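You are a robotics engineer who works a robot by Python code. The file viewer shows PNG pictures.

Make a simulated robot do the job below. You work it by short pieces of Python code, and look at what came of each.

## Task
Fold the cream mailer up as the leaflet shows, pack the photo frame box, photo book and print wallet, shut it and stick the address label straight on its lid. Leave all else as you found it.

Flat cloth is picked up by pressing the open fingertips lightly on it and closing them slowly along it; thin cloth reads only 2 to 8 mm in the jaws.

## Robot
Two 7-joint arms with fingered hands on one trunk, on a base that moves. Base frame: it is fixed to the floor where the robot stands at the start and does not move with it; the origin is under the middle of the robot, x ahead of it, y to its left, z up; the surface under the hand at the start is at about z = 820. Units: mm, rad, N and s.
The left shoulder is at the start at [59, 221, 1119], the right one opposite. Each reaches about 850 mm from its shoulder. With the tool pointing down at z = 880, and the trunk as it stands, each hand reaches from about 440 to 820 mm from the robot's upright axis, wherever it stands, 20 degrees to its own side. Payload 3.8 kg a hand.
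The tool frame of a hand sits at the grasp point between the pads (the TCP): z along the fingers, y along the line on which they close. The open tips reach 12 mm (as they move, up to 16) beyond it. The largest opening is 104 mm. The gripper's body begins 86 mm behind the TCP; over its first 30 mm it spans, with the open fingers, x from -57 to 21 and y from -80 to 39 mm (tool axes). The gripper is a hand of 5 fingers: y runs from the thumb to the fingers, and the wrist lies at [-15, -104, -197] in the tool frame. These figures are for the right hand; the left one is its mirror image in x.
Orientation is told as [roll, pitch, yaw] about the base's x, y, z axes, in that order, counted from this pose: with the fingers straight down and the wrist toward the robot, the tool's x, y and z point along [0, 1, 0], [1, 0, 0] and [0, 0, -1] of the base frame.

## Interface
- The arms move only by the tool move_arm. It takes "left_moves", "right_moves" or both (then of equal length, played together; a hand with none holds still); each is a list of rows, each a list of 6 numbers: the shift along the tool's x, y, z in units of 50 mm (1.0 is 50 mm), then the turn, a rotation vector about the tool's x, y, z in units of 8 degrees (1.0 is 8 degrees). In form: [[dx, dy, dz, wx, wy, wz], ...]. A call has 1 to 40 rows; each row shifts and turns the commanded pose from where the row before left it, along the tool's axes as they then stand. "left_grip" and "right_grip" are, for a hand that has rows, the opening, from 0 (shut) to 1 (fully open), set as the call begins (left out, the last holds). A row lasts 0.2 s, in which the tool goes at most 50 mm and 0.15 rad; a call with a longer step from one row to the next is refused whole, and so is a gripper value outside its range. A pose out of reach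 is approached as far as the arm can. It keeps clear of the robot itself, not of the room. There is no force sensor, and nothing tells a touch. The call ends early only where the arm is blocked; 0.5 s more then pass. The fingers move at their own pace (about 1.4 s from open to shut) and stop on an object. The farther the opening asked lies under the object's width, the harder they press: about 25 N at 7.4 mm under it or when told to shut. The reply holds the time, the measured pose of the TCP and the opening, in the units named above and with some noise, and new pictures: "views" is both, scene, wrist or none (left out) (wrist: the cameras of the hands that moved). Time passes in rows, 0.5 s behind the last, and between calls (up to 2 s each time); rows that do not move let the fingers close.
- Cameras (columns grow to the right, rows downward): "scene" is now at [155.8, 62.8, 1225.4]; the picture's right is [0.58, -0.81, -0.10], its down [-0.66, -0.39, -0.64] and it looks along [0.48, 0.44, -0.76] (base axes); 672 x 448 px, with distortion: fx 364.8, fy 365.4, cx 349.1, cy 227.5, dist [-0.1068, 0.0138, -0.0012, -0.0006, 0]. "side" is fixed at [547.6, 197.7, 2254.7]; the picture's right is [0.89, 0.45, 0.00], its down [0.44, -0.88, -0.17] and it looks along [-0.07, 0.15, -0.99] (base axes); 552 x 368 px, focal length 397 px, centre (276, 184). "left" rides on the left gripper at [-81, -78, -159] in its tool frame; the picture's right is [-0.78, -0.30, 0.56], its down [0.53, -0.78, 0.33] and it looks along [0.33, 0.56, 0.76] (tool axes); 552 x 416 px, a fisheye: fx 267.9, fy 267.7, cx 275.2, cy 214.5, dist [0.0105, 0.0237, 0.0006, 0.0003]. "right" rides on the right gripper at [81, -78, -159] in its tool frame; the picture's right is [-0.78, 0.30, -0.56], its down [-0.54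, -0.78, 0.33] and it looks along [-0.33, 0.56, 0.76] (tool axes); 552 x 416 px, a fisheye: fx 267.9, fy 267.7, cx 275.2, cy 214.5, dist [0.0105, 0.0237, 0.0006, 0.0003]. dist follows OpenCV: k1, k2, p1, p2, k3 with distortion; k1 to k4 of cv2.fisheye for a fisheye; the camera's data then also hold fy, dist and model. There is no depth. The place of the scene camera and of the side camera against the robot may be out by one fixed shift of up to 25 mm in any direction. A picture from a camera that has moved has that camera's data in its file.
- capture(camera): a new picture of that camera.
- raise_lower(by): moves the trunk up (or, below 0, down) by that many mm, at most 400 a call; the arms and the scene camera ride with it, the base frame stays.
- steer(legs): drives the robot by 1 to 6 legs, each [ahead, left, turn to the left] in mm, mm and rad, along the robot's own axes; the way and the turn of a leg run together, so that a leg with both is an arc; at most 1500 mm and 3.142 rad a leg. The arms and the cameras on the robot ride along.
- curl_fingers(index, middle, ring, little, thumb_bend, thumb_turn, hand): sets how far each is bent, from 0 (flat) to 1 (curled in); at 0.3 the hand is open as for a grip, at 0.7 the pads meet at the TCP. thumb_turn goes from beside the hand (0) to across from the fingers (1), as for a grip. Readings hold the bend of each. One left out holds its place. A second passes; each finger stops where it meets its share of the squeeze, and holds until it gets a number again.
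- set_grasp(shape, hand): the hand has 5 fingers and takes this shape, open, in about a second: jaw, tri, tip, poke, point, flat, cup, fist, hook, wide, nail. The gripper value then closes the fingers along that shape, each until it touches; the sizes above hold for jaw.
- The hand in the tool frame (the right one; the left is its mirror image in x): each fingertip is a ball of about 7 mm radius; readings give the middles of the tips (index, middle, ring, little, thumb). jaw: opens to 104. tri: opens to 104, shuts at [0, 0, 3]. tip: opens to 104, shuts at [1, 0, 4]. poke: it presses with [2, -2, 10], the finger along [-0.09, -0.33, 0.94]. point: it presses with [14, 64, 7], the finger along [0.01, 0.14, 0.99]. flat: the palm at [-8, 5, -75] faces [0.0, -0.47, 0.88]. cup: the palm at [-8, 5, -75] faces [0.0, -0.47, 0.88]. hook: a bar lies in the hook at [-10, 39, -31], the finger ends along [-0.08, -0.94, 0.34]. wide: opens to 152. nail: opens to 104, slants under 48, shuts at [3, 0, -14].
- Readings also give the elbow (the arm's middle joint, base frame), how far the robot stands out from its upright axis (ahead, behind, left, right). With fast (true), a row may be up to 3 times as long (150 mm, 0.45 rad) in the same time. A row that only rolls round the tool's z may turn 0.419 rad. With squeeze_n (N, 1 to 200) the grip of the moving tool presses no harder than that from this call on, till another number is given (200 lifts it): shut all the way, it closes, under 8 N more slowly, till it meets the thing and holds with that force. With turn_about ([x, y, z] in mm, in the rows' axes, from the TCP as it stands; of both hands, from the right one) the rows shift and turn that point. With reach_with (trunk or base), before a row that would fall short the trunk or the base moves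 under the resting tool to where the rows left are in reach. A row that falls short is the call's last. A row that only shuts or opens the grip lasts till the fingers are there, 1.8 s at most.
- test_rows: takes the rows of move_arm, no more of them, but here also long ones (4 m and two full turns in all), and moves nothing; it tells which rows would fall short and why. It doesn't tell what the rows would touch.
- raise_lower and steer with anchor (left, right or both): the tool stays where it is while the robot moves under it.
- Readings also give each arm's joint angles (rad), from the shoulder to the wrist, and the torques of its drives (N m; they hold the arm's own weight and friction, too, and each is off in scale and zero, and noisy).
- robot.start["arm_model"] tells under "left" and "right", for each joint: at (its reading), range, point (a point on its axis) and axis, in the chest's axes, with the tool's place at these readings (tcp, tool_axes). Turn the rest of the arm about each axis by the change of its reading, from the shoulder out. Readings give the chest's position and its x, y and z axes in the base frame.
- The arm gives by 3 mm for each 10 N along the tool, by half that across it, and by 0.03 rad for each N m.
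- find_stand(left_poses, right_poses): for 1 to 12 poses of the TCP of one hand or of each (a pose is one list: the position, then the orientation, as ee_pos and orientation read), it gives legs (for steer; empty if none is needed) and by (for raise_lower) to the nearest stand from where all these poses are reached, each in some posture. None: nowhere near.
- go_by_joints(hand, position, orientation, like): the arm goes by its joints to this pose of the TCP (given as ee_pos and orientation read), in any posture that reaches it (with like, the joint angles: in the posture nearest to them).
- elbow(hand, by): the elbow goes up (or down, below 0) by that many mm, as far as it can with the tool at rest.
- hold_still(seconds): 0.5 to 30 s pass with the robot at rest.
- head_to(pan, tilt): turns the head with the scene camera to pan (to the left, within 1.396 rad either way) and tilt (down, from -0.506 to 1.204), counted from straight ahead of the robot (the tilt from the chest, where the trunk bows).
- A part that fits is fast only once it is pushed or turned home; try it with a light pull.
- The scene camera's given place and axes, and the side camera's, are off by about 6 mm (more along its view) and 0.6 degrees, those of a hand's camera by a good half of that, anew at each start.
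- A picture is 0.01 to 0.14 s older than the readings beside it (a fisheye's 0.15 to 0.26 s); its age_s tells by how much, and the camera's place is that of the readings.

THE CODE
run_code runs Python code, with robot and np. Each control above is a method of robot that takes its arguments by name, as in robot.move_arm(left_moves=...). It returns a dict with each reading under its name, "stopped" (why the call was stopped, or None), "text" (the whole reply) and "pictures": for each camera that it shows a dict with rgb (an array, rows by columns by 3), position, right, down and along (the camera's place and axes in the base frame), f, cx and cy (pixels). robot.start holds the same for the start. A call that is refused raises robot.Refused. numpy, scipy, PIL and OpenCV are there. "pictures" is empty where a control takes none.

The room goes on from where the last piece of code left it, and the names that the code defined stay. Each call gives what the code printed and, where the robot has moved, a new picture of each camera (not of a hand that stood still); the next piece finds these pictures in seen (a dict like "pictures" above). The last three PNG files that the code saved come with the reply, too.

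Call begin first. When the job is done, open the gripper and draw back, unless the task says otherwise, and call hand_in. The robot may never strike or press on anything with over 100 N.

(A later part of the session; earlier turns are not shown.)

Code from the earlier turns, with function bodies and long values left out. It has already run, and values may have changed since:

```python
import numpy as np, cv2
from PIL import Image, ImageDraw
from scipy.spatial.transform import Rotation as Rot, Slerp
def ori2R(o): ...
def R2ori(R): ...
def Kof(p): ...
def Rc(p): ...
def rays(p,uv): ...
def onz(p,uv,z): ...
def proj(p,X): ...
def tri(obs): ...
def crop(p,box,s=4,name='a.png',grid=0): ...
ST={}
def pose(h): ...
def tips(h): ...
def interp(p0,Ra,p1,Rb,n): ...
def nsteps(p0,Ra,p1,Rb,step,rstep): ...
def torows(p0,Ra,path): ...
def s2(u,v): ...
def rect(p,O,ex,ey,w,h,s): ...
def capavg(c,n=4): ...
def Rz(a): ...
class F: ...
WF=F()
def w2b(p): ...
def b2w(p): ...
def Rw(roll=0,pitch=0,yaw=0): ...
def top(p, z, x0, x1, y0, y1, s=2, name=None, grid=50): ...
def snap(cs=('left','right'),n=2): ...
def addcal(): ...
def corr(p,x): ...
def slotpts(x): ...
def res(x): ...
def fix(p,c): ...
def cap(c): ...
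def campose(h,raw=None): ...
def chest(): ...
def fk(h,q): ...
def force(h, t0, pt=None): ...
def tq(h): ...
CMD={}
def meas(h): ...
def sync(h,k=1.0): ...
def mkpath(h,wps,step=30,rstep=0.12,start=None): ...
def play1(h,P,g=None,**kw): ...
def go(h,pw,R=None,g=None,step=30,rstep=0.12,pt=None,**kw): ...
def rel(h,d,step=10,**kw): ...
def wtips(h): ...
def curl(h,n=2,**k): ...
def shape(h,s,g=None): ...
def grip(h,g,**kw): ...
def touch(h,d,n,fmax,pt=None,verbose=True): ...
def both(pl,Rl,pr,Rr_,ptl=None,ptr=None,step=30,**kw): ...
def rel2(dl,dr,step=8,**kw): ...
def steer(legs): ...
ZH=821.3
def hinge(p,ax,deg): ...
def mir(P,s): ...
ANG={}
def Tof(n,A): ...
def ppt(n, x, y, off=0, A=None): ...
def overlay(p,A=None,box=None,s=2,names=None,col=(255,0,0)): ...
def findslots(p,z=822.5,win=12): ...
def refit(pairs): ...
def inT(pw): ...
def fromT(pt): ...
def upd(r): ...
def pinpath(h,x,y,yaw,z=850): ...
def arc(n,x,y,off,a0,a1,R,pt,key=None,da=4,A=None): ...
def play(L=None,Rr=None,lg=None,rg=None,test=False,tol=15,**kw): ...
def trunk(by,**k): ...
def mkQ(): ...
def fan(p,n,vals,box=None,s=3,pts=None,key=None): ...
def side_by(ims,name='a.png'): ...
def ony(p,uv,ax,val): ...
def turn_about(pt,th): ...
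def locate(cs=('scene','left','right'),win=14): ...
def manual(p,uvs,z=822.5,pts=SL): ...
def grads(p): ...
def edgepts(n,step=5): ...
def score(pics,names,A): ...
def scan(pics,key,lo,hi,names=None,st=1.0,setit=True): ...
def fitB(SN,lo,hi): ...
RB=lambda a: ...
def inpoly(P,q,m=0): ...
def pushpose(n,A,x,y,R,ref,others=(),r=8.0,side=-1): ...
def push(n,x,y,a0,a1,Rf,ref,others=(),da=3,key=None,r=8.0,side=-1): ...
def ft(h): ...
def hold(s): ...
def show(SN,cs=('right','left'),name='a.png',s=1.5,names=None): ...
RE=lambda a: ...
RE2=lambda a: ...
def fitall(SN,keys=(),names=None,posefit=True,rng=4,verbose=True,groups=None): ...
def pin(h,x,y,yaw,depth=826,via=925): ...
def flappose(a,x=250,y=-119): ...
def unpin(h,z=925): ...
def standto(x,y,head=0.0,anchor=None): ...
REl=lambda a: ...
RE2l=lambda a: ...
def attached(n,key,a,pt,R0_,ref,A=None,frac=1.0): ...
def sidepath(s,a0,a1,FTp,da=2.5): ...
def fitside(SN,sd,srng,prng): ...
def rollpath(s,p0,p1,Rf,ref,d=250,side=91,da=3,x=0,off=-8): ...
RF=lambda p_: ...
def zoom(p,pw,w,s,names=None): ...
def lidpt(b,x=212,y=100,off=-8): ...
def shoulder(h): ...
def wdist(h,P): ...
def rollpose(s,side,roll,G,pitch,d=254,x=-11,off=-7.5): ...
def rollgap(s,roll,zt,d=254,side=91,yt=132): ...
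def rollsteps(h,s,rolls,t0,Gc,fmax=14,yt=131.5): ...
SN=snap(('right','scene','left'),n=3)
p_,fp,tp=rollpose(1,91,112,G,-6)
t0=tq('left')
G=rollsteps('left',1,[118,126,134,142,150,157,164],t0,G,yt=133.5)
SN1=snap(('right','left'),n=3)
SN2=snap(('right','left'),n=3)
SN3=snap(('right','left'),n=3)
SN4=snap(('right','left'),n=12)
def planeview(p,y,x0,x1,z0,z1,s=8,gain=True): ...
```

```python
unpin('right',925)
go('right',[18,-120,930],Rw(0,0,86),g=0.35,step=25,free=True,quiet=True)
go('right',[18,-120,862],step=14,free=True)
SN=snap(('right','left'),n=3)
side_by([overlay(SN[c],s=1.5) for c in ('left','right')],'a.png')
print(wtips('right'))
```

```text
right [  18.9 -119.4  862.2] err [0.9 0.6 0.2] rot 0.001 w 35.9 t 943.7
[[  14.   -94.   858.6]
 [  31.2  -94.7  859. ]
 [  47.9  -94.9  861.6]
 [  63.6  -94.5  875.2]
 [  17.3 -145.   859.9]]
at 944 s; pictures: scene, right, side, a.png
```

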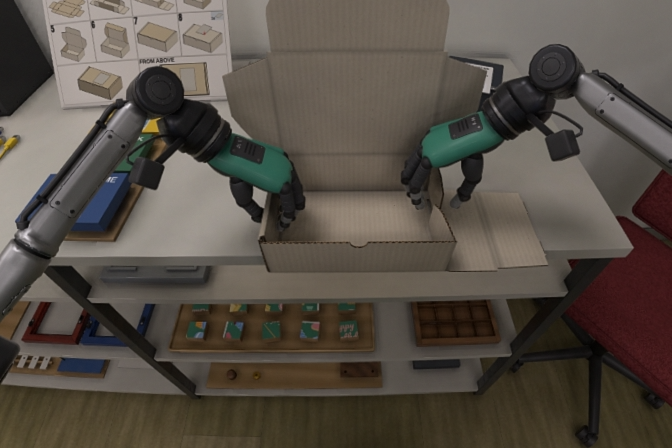

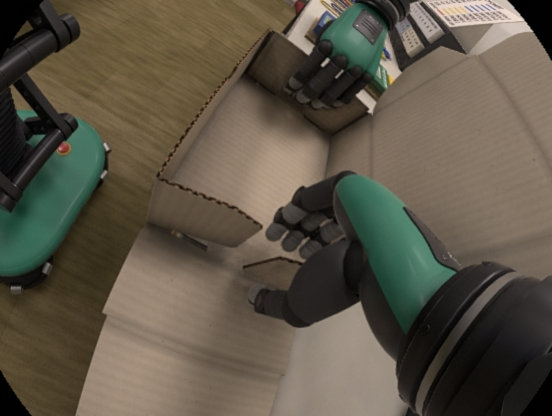

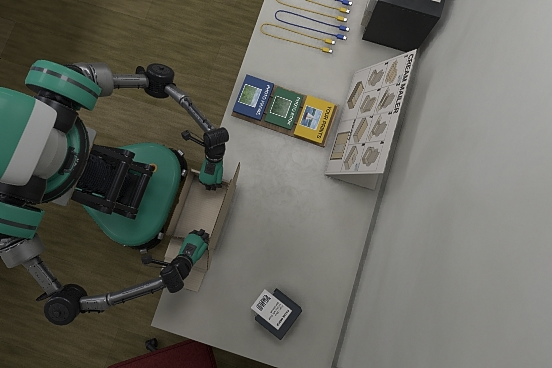

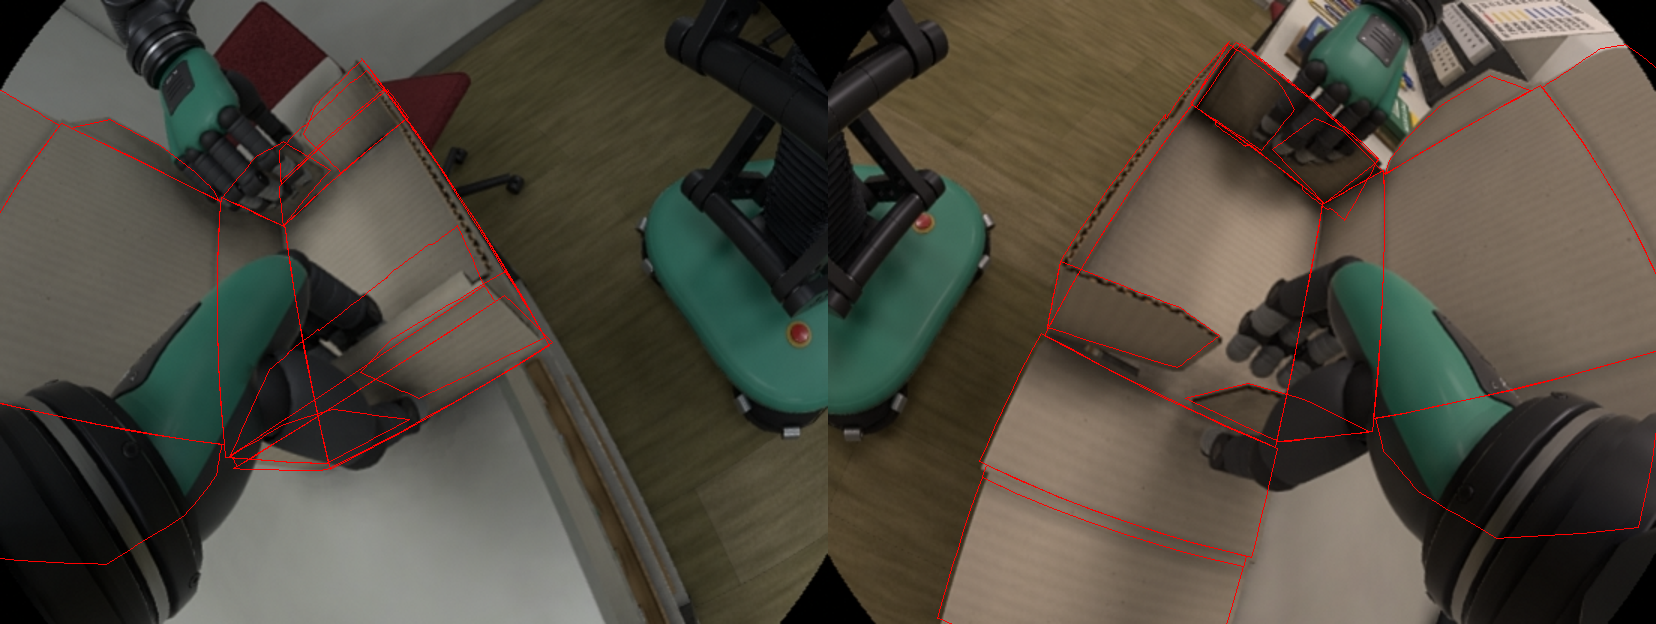

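```python
go('right',[20,-118,862],step=5,quiet=True)
grip('right',0.0,squeeze_n=15); hold(1); t1=tq('right'); print(ST['right_width'],wtips('right')[[0,1,2,4],1])
def turnpath(h,pw,ax,deg,n=2):
    p,R=CMD[h]; c=w2b(pw); a=Rz(WF.a)@np.array(ax,float); out=[]
    for i in range(1,n+1):
        Q=Rot.from_rotvec(a*np.radians(deg*i/n)).as_matrix(); out.append((c+Q@(p-c),Q@R))
    return out
PV=[]
for i in range(5):
    play(Rr=turnpath('right',[78.5,0,ZH],[0,-1,0],1.8,1),quiet=True); f_=force('right',t1); print(i,f_,b2w(pose('right')[0]))
    if np.linalg.norm(f_)>11: break
SN=snap(('right','left'),n=6)
fitall(SN,['F','B','lid','T'],names=['F','B','lid','T','dL','dR','eFR'],posefit=False,rng=6)
side_by([overlay(SN[c],s=1.5) for c in ('left','right')],'a.png')
planeview(SN['right'],115.5,-95,95,805,910,8).save('b.png')
```

```text
0.0 [-114.1 -112.5 -115.  -125.3]
0 [-0.4  0.8 -3.1] [  20.4 -117.   861.1]
1 [-1.2  1.2 -4.3] [  18.9 -117.   859.3]
2 [-0.4  0.5 -4.5] [  17.7 -117.2  856.8]
3 [-1.4  0.7 -5.3] [  15.5 -117.6  856.3]
4 [-0.4  0.6 -5.6] [  15.6 -117.8  855.1]
fit 0.51->0.67 d [0. 0.] 0.000 {'F': 85.2, 'B': 89.2, 'lid': 2.2, 'T': -2.0} T [-142.7  -50.7] -0.013
at 951 s; pictures: scene, right, side, a.png, b.png
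```

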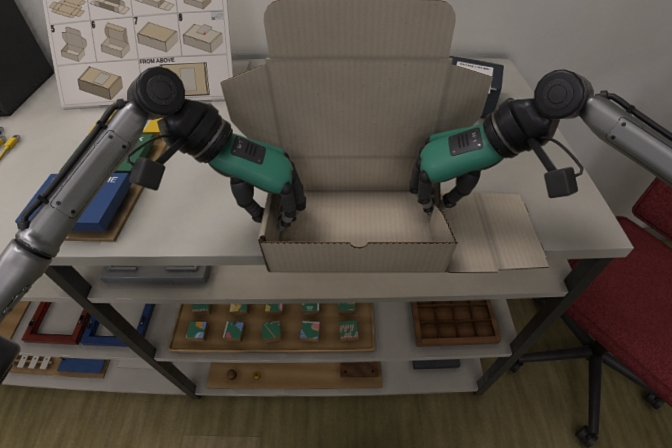

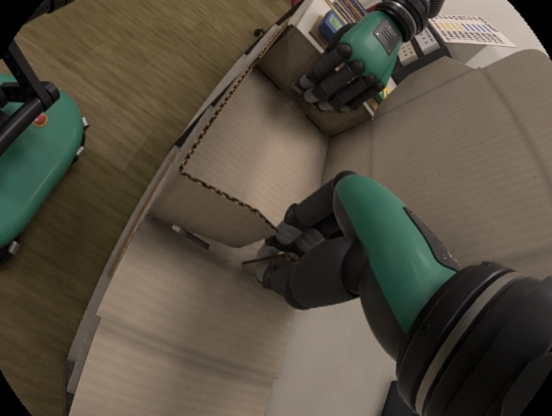

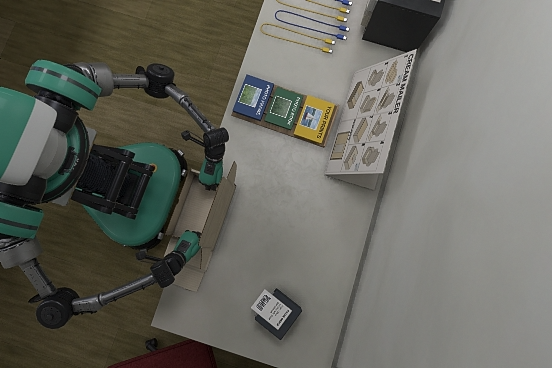

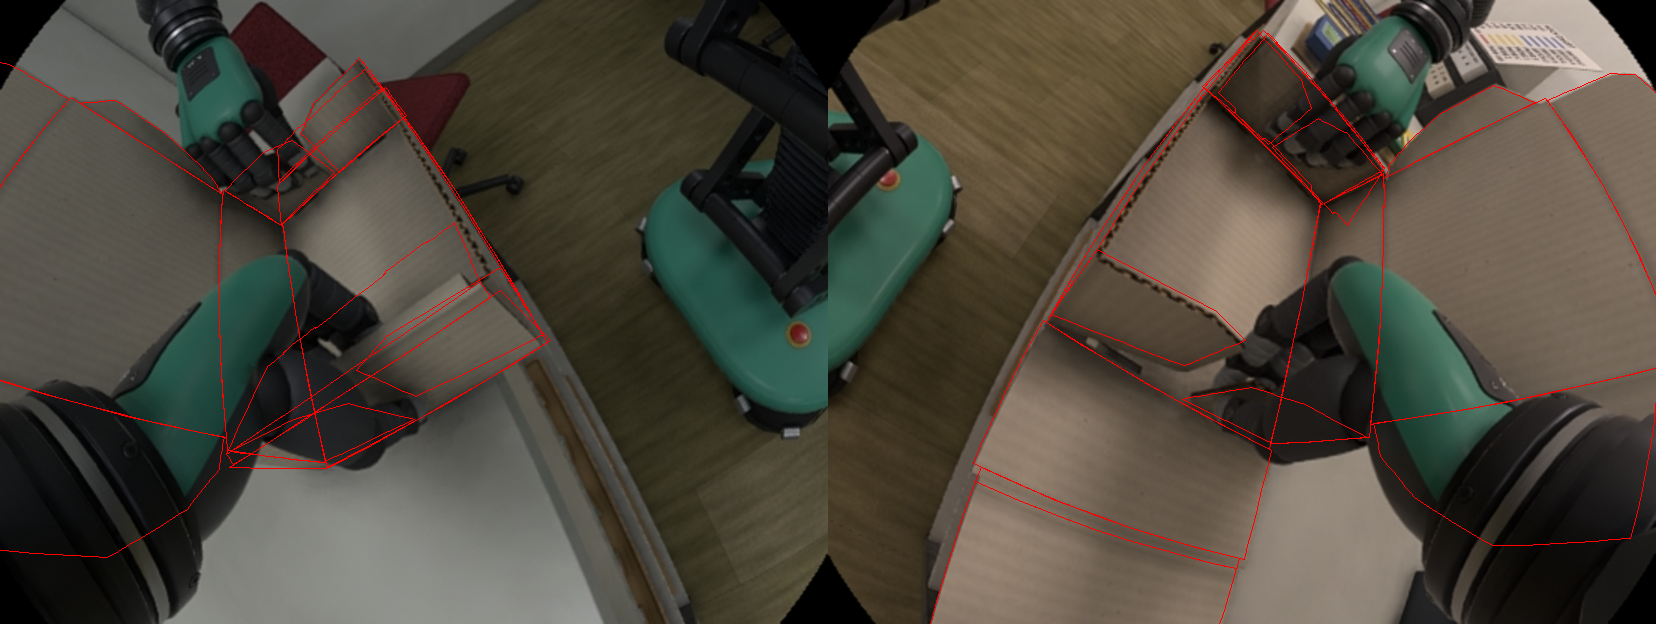

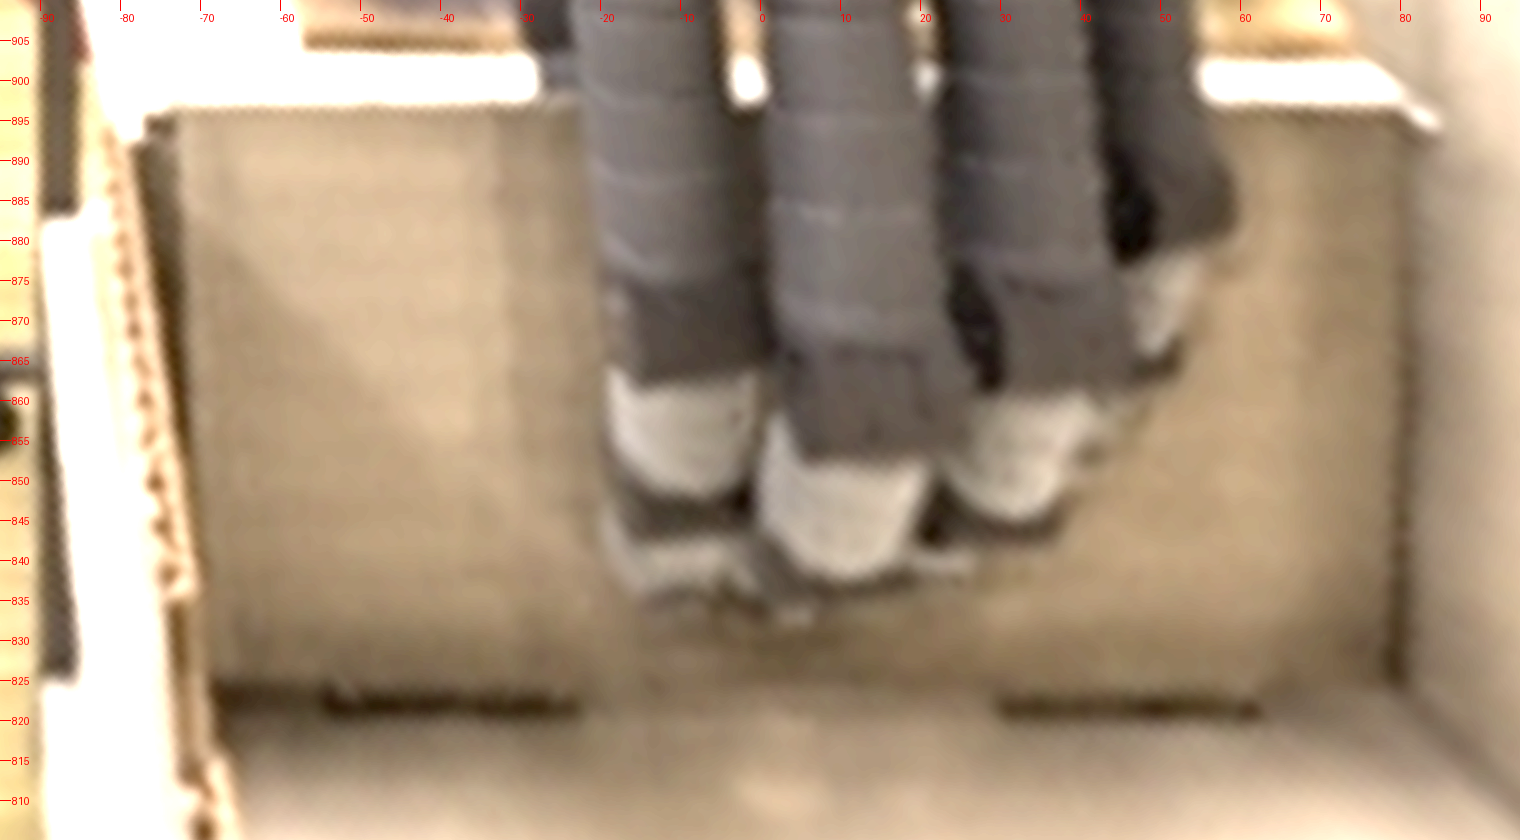

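```python
hold(3)
grip('right',0.3); hold(1); sync('right')
c=b2w(CMD['right'][0])
play(Rr=mkpath('right',[(w2b([c[0]-10,-116,915]),Rw(0,0,86),15),(w2b([-42,-113,915]),None),(w2b([-42,-113,870]),None,12)]),free=True)
grip('right',0.0,squeeze_n=15); hold(1); t1=tq('right'); print(ST['right_width'],wtips('right')[[0,1,2,4],1])
for i in range(5):
    P=turnpath('right',[-78.5,0,ZH],[0,1,0],1.8,1); P=[(P[0][0]+Rz(WF.a)@[0,-0.7,0],P[0][1])]
    play(Rr=P,quiet=True); f_=force('right',t1); print(i,f_,b2w(pose('right')[0]))
    if np.linalg.norm(f_)>11: break
SN=snap(('right','left'),n=6)
ANG.update(SL=90,rL=80,IL=100,F=89,eFR=94)
fitall(SN,['F','B','lid','T','eFR'],names=['base','F','B','lid','T','dL','dR','eFR','SR','IR'],posefit=True,rng=4)
side_by([overlay(SN[c],s=1.5) for c in ('left','right')],'a.png')
planeview(SN['right'],115.5,-95,95,805,910,8).save('b.png')
```

```text
right [ -41.5 -110.5  867.3] err [ 0.5  2.5 -2.7] rot 0.009 w 29.2 t 959.5
0.7 [-111.2 -108.4 -106.3 -123.1]
0 [ 0.7 -0.1  0.3] [ -41.2 -113.9  867.8]
1 [ 0.8 -0.5 -1.2] [ -39.8 -114.3  867.9]
2 [ 1.5 -0.6 -3.5] [ -38.4 -114.6  866.2]
3 [ 1.  -0.6 -4.3] [ -37.9 -115.6  865.7]
4 [ 1.2 -0.  -3.8] [ -35.7 -114.4  864.5]
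fit 0.40->0.71 d [ 3.  -0.5] 0.021 {'F': 92.0, 'B': 89.2, 'lid': 2.8, 'T': -2.5, 'eFR': 93.8} T [-139.7  -51.3] 0.009
at 966 s; pictures: scene, right, side, a.png, b.png
```

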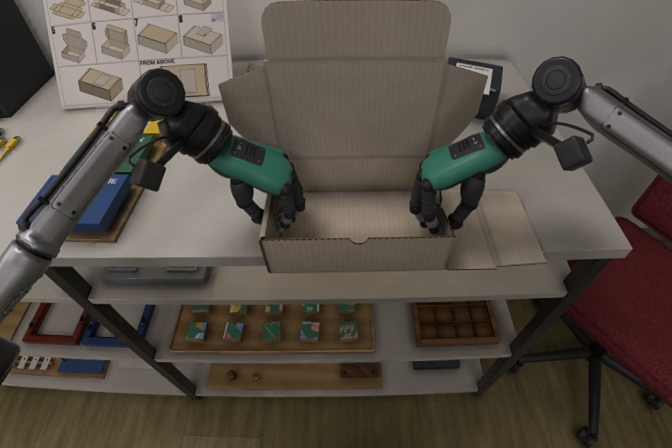

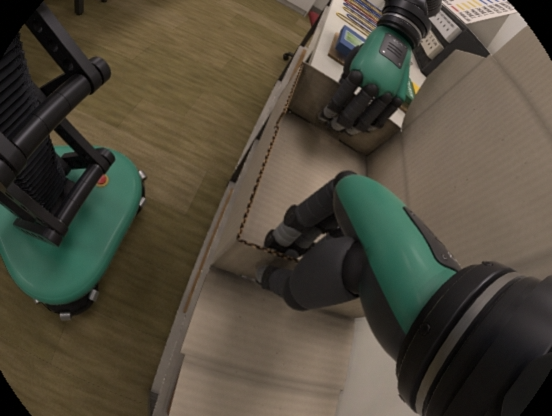

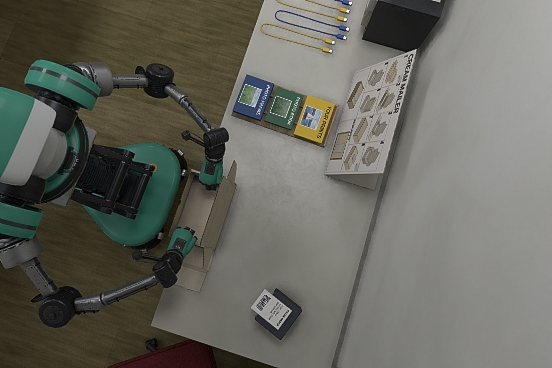

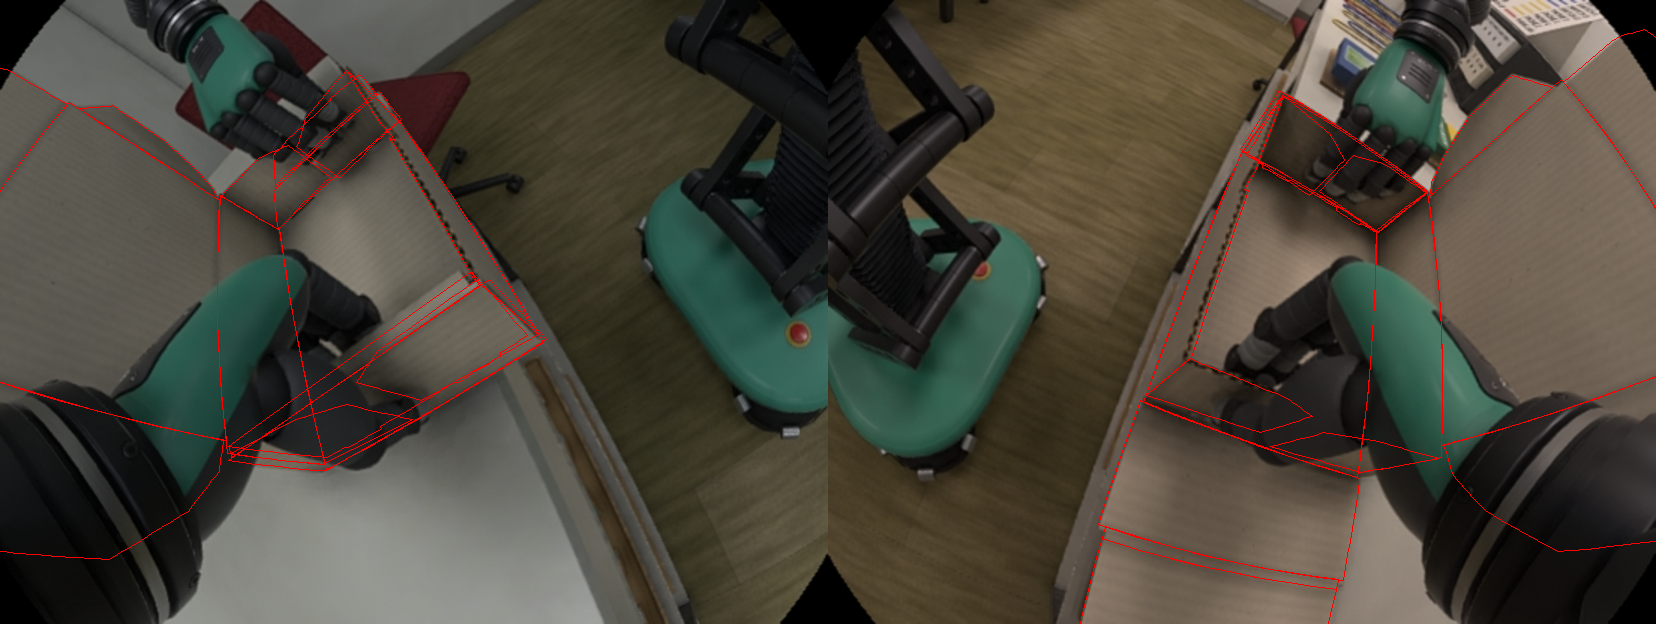

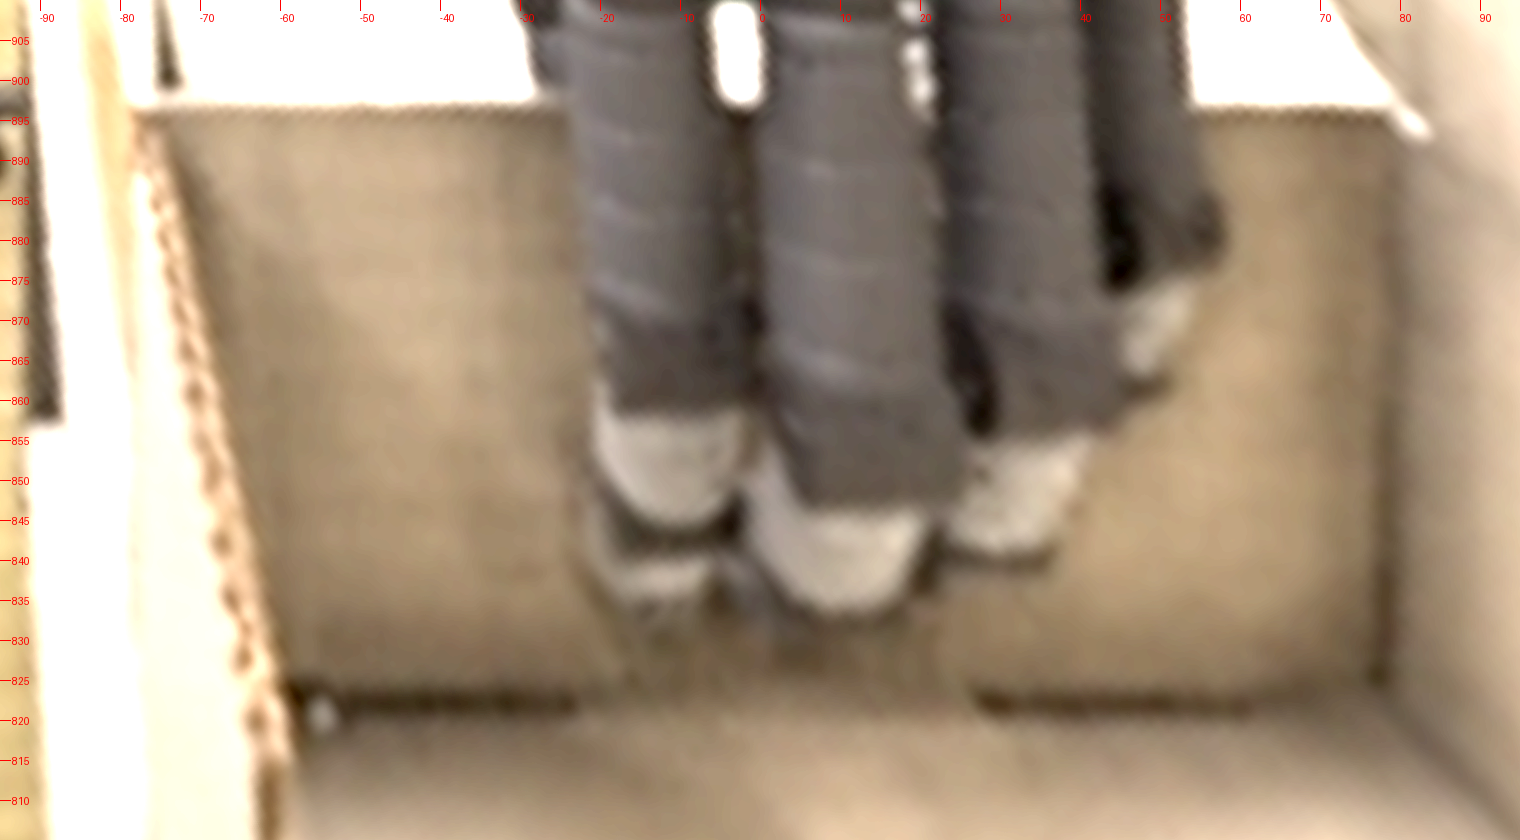

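```python
ims=[planeview(SN['right'],115.5,15,90,812,905,5)]
for q in (12,7,4):
    grip('left',0.0,squeeze_n=q); hold(2); print(q,ST['left_width'],force('left',t0),b2w(pose('left')[0]),wtips('left')[[0,1,2,4],1])
    S_=snap(('right',),n=6); ims.append(planeview(S_['right'],115.5,15,90,812,905,5))
side_by(ims,'a.png')
```

```text
12 9.9 [-0.5  0.9 -9.3] [-10.8 119.3 847.9] [110.5 109.9 108.6 129.3]
7 11.2 [-0.8  0.7 -4.9] [ -9.6 119.6 846.2] [109.9 108.9 108.3 129.6]
4 12.1 [-1.3  0.4 -2.7] [-11.7 120.4 843.6] [110.6 108.3 108.6 131.6]
at 975 s; pictures: scene, left, side, a.png
```

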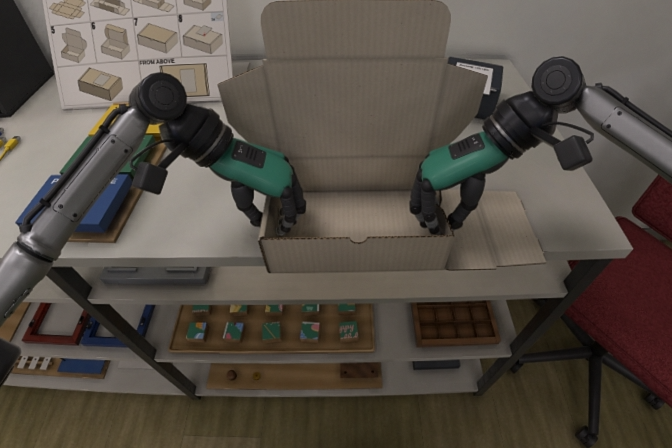

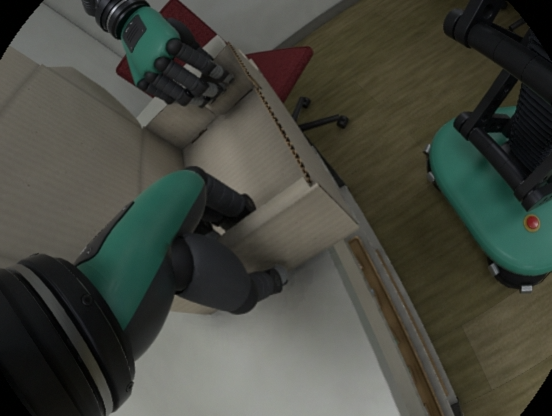

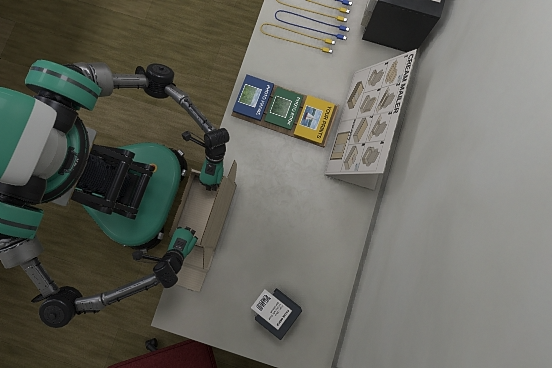

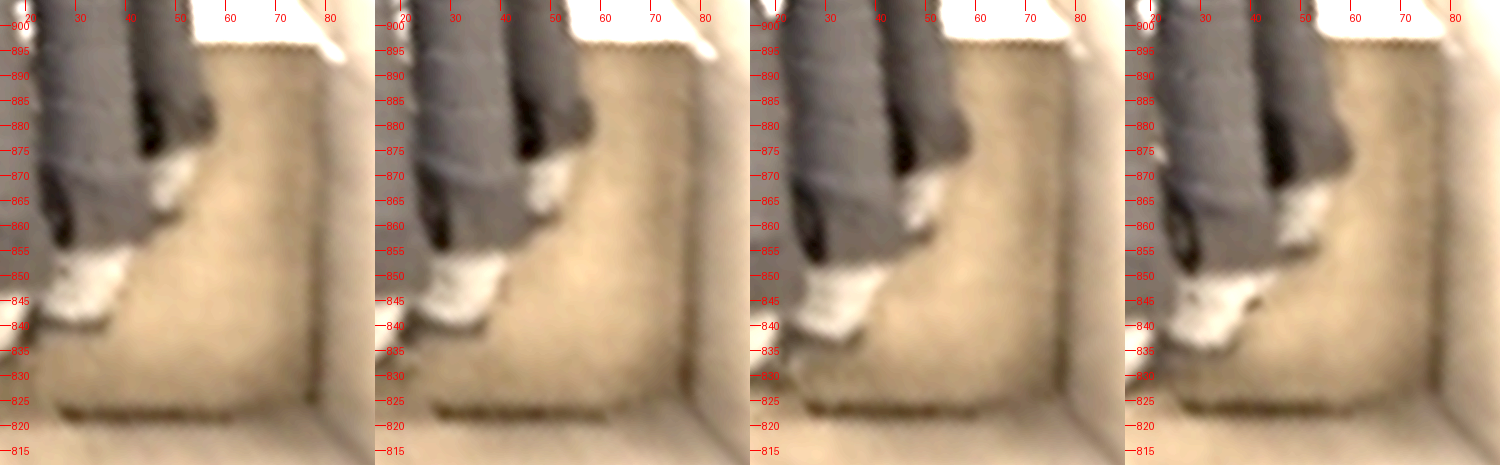

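```python
grip('left',0.0,squeeze_n=12); hold(1)
grip('right',0.25,squeeze_n=200); hold(1); sync('right')
c=b2w(CMD['right'][0])
play(Rr=mkpath('right',[(w2b([c[0],c[1],920]),Rw(0,0,86),15)]),free=True,quiet=True)
grip('right',0.0)
play(Rr=mkpath('right',[(w2b([20,-10,925]),Rw(0,0,55)),(w2b([25,10,842]),None,15)]),free=True)
V1=snap(('right',),n=12)['right']; print(b2w(V1['position']))
side_by([top(V1,823,-80,10,95,135,10,grid=10),top(V1,823,-80,10,-135,-95,10,grid=10)],'a.png')
planeview(V1,115.5,-95,95,805,910,8).save('b.png')
```

```text
right [ 26.4   9.8 842.6] err [ 1.4 -0.2  0.6] rot 0.002 w 0.0 t 985.3
[ -90.7   -9.6 1007. ]
at 986 s; pictures: scene, right, left, side, a.png, b.png
```

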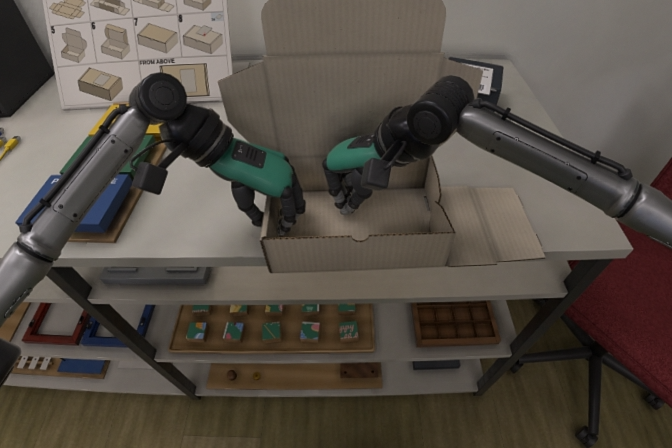

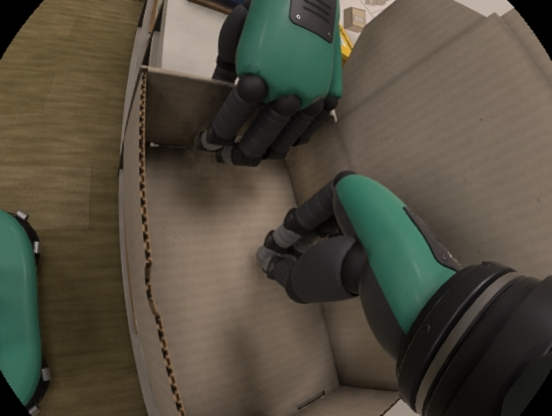

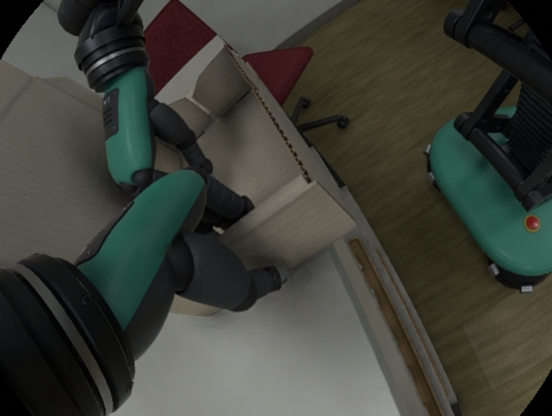

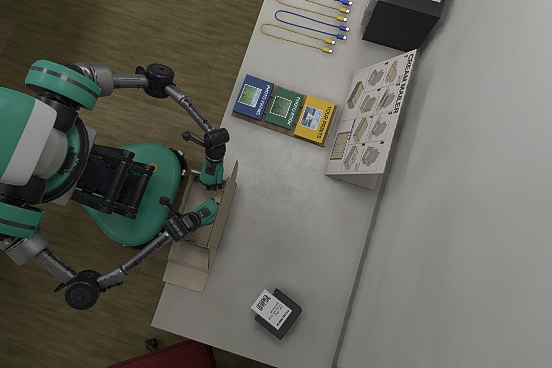

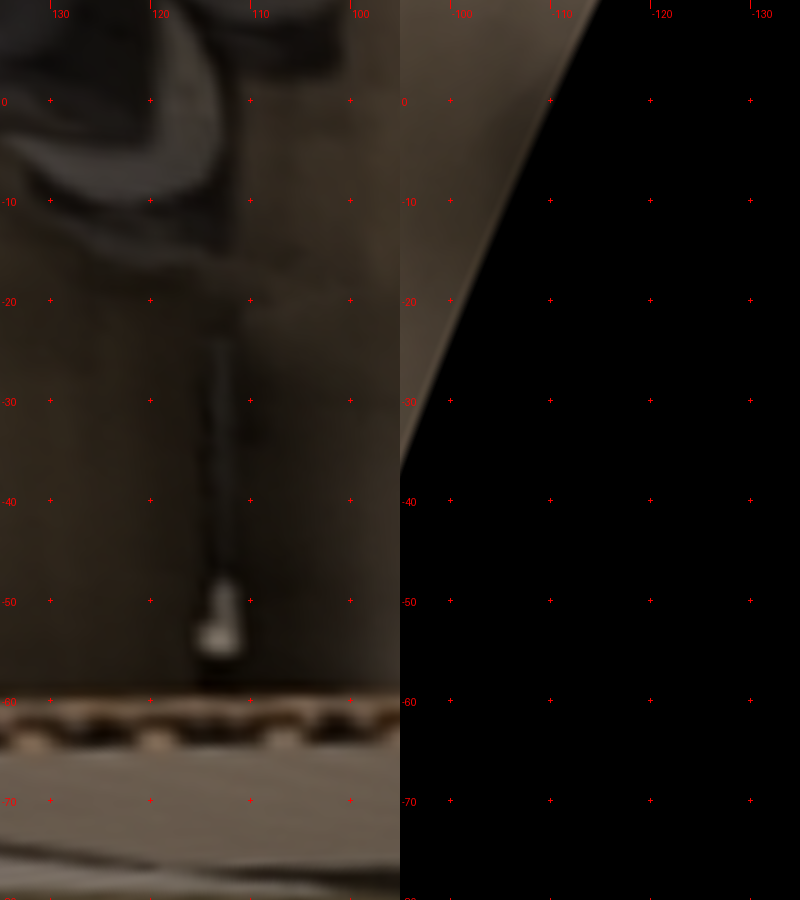

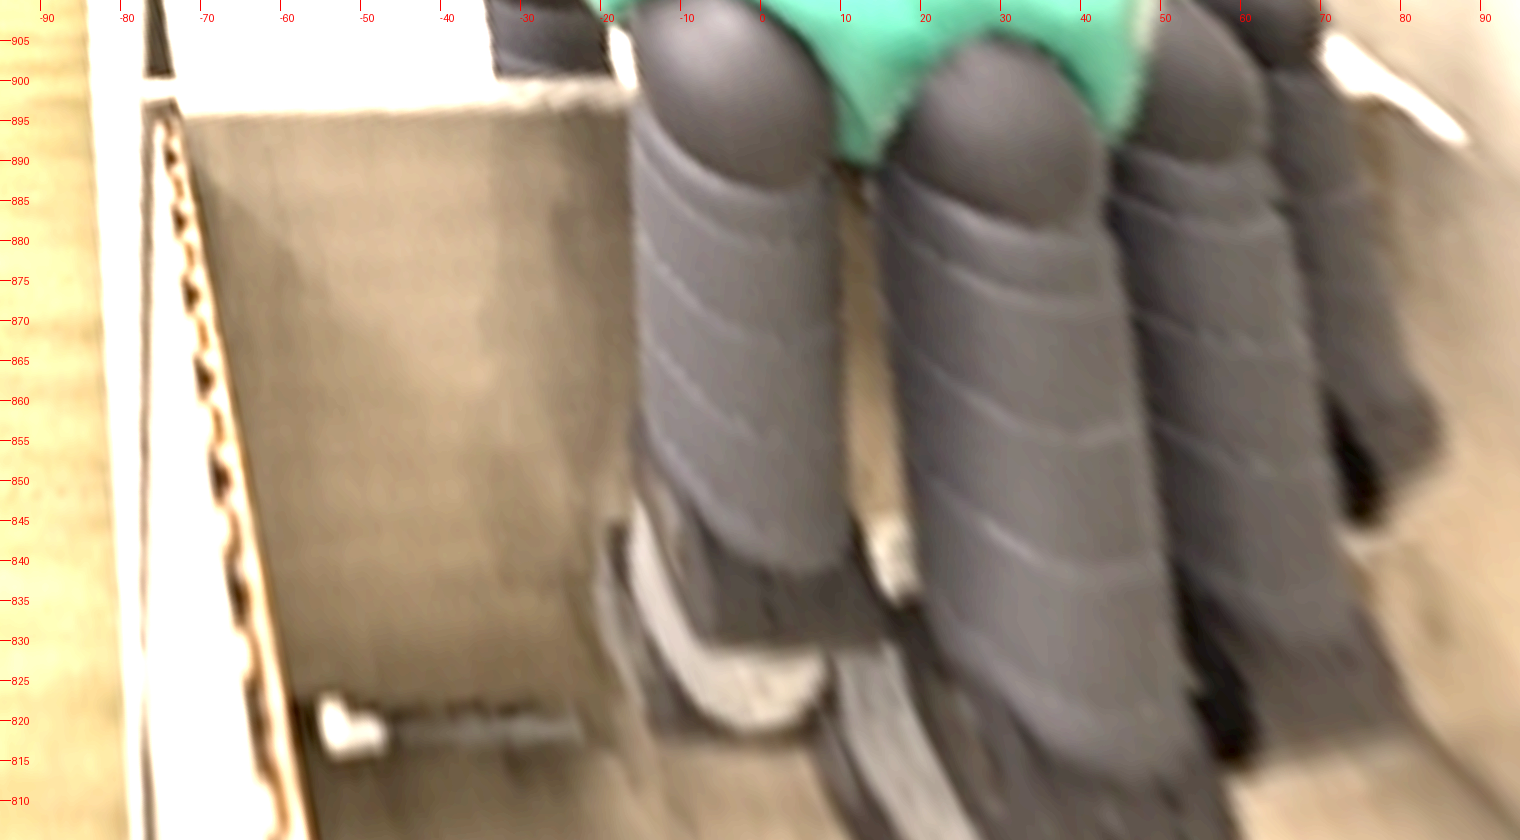

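```python
play(Rr=mkpath('right',[(w2b([5,0,850]),None,8),(w2b([-10,-10,935]),None,20),(w2b([-80,-10,950]),Rw(0,0,30))]),free=True)
shape('right','point'); hold(1.5); FP=ft('right'); print(FP)
SN=snap(('right','left','scene'),n=4)
ANG.update(F=90,B=89)
fitall(SN,['F','B','lid','T','eFR','eBR'],names=['base','F','B','lid','T','dL','dR','eFR','eBR','SR','IR','SL'],posefit=True,rng=8)
fitall(SN,['F','B','lid','T','eFR','eBR'],names=['base','F','B','lid','T','dL','dR','eFR','eBR','SR','IR','SL'],posefit=True,rng=4)
side_by([overlay(SN[c],s=1.5) for c in ('left','right')],'a.png'); print(wtips('left'))
```

```text
right [-78.8 -10.9 952. ] err [ 1.2 -0.9  2. ] rot 0.006 w 0.0 t 988.7
[[ 13.2  58.5   3.3]
 [-10.7  -6.6 -58. ]
 [-25.3 -10.  -63.4]
 [-36.7 -10.4 -66.8]
 [ 18.2  29.8 -26.9]]
fit 0.62->1.23 d [4.  0.2] 0.013 {'F': 90.0, 'B': 86.8, 'lid': 1.2, 'T': 2.8, 'eFR': 97.5, 'eBR': 90.2} T [-135.7  -51. ] 0.021
fit 1.23->1.23 d [0. 0.] 0.000 {'F': 90.0, 'B': 86.8, 'lid': 1.2, 'T': 2.8, 'eFR': 97.5, 'eBR': 90.2} T [-135.7  -51. ] 0.021
[[-20.4 110.6 840.9]
 [ -3.2 108.7 840.6]
 [ 12.7 109.5 843. ]
 [ 28.6 105.9 856.3]
 [-14.1 129.6 841.7]]
at 993 s; pictures: scene, right, side, a.png
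```

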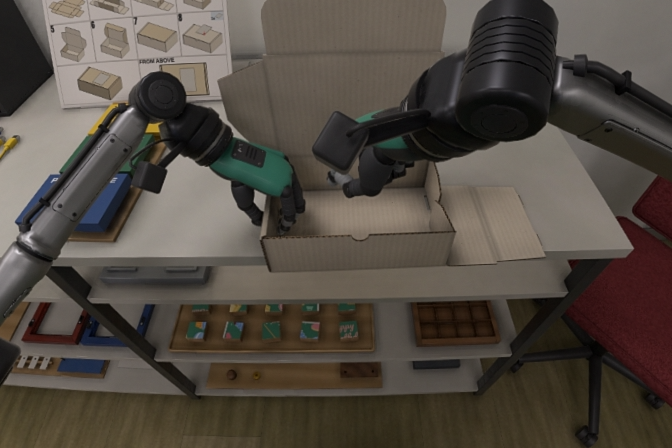

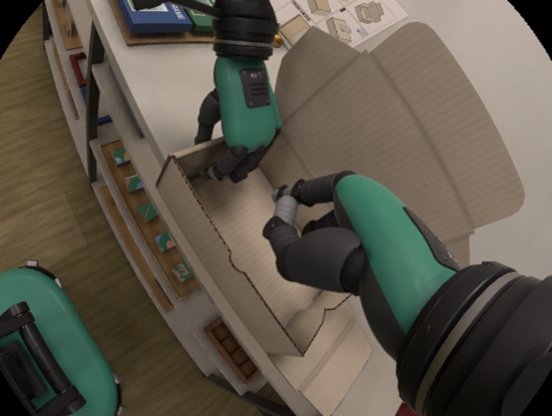

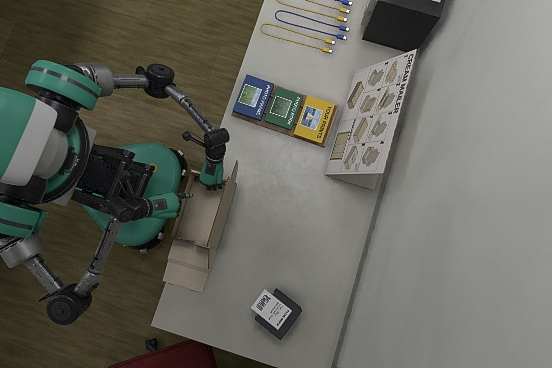

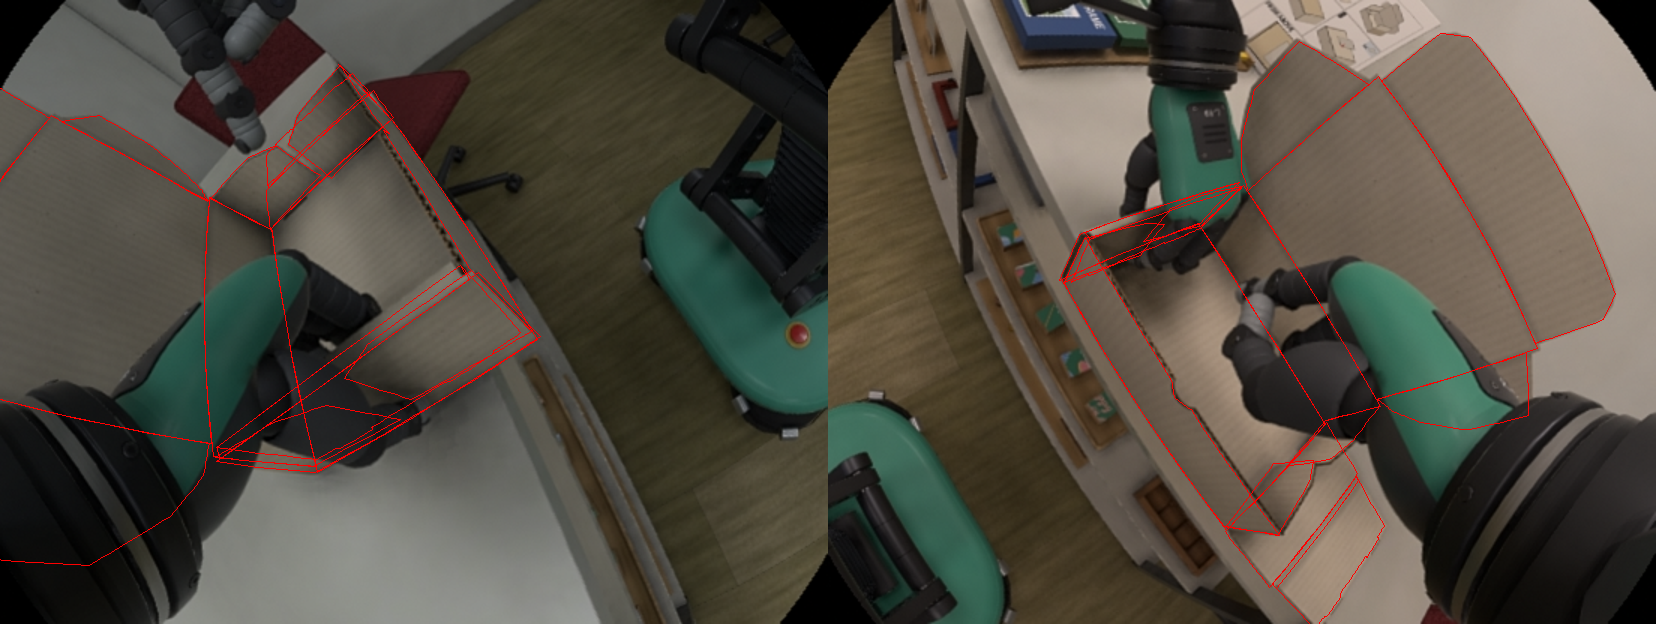

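```python
Rp=Rw(0,-12,25); FP=ft('right')
P=mkpath('right',[(w2b([-62,90,945])-Rp@FP[0],Rp,20),(w2b([-57,118.5,925])-Rp@FP[0],Rp,10),(w2b([-57,118.5,912])-Rp@FP[0],Rp,5)])
print(wdist('right',P)[-1]); play(Rr=P,free=True)
SN=snap(('right','left'),n=4); print(wtips('right')[0])
side_by([zoom(SN[c],[-57,119,895],90,4,names=['SL','rL','IL','F']) for c in ('left','right')],'a.png')
```

```text
327.8263643116115
right [-104.3   82.5  903.9] err [-0.4  0.4  0.8] rot 0.003 w 0.0 t 995.3
[-54.9 121.9 917.5]
at 996 s; pictures: scene, right, side, a.png
```

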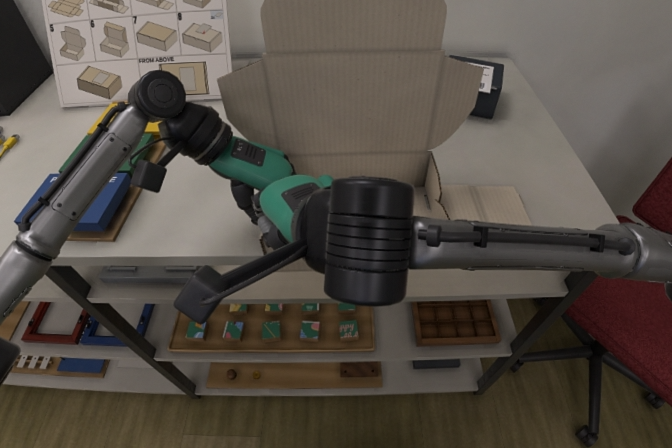

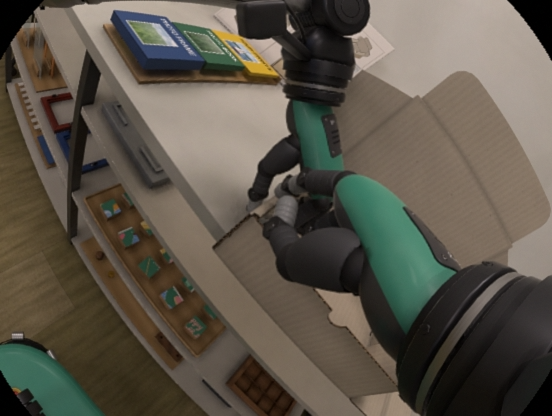

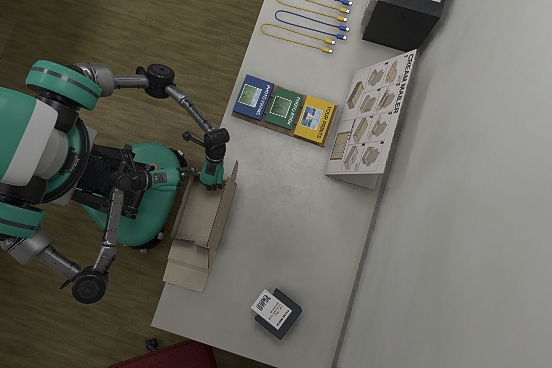

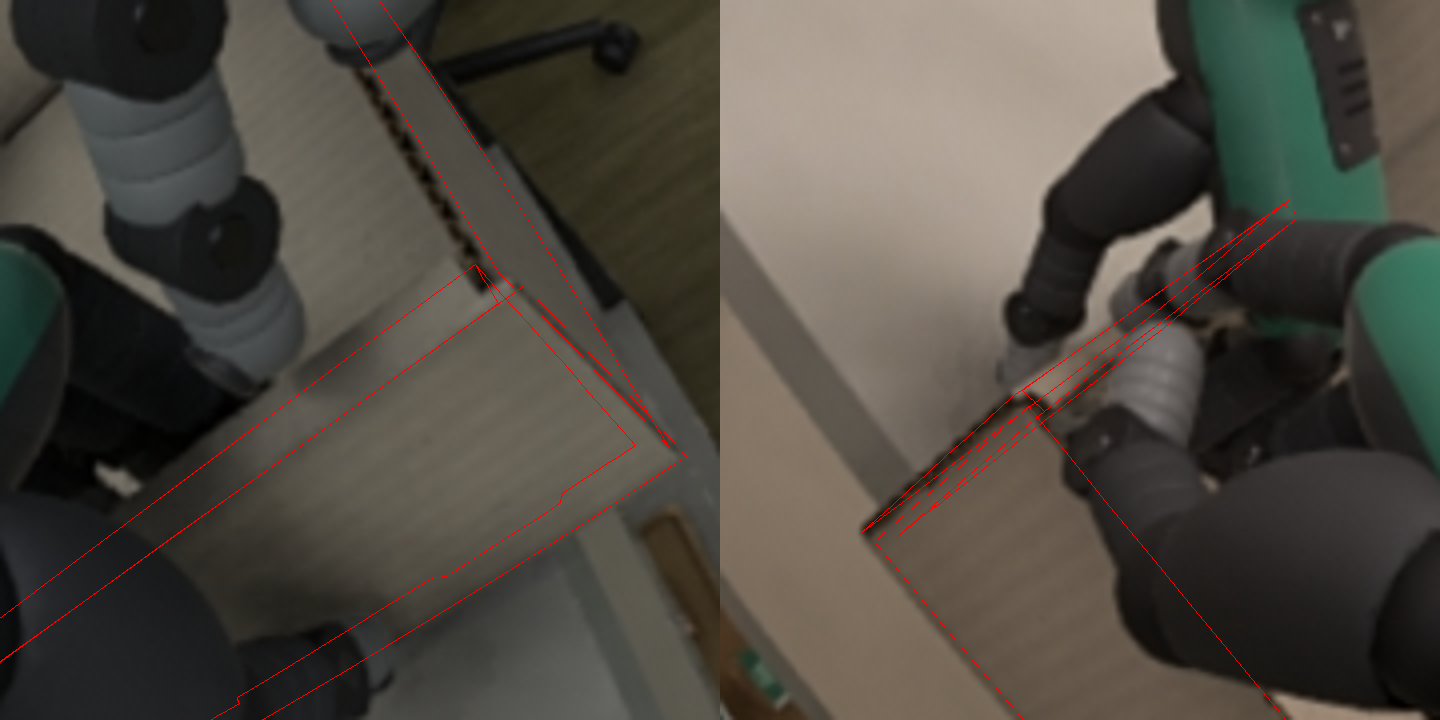

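```python
FP=ft('right'); print(FP[0])
go('right',[-55,118.5,910],pt=FP[0],step=4,quiet=True); t1=tq('right')
Z0=snap(('left',),n=4)['left']
for i in range(12):
    rel('right',[0,0,-1.5],quiet=True); f_=force('right',t1,FP[0]); print(i,f_,wtips('right')[0],ft('right')[0],ST['left_width'])
    if f_[2]<-18: break
Z1=snap(('left',),n=4)['left']
side_by([zoom(z_,[-70,119,895],40,9) for z_ in (Z0,Z1)],'a.png')
```

```text
[14.6 63.  -0.2]
0 [ 1.1  1.  -0.8] [-54.6 119.5 908.9] [14.6 63.  -0.2] 8.2
1 [ 0.7  0.7 -0.4] [-53.8 119.9 906.9] [14.6 63.  -0.2] 8.2
2 [-0.3 -0.3 -0.3] [-53.7 119.3 904.3] [14.6 63.  -0.2] 8.0
3 [ 0.5  0.5 -1.5] [-53.9 119.7 904.5] [14.6 63.  -0.2] 7.6
4 [ 0.8  0.4 -3. ] [-53.1 117.5 902.9] [13.9 64.9  0. ] 7.6
5 [ 0.6  0.1 -4.2] [-53.7 119.9 903.8] [13.9 64.9  0. ] 8.2
6 [-0.3 -0.6 -4.8] [-52.7 119.2 903.6] [13.9 64.2 -1.1] 8.6
7 [ 0.2 -0.5 -6.8] [-53.2 119.5 903.6] [14.1 63.5  0. ] 8.6
8 [ 0.4 -1.1 -7.8] [-54.3 119.9 903.9] [13.8 63.7 -1.7] 8.6
9 [ 0.2 -1.3 -9.8] [-54.  120.7 902.1] [14.1 63.9  0. ] 8.6
10 [ -0.8  -2.  -10.8] [-52.5 119.  901.8] [14.2 63.3 -0.5] 8.6
11 [  0.5  -1.3 -12.3] [-53.7 120.  900.7] [14.2 63.6  0.2] 8.6
at 1005 s; pictures: scene, right, side, a.png
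```

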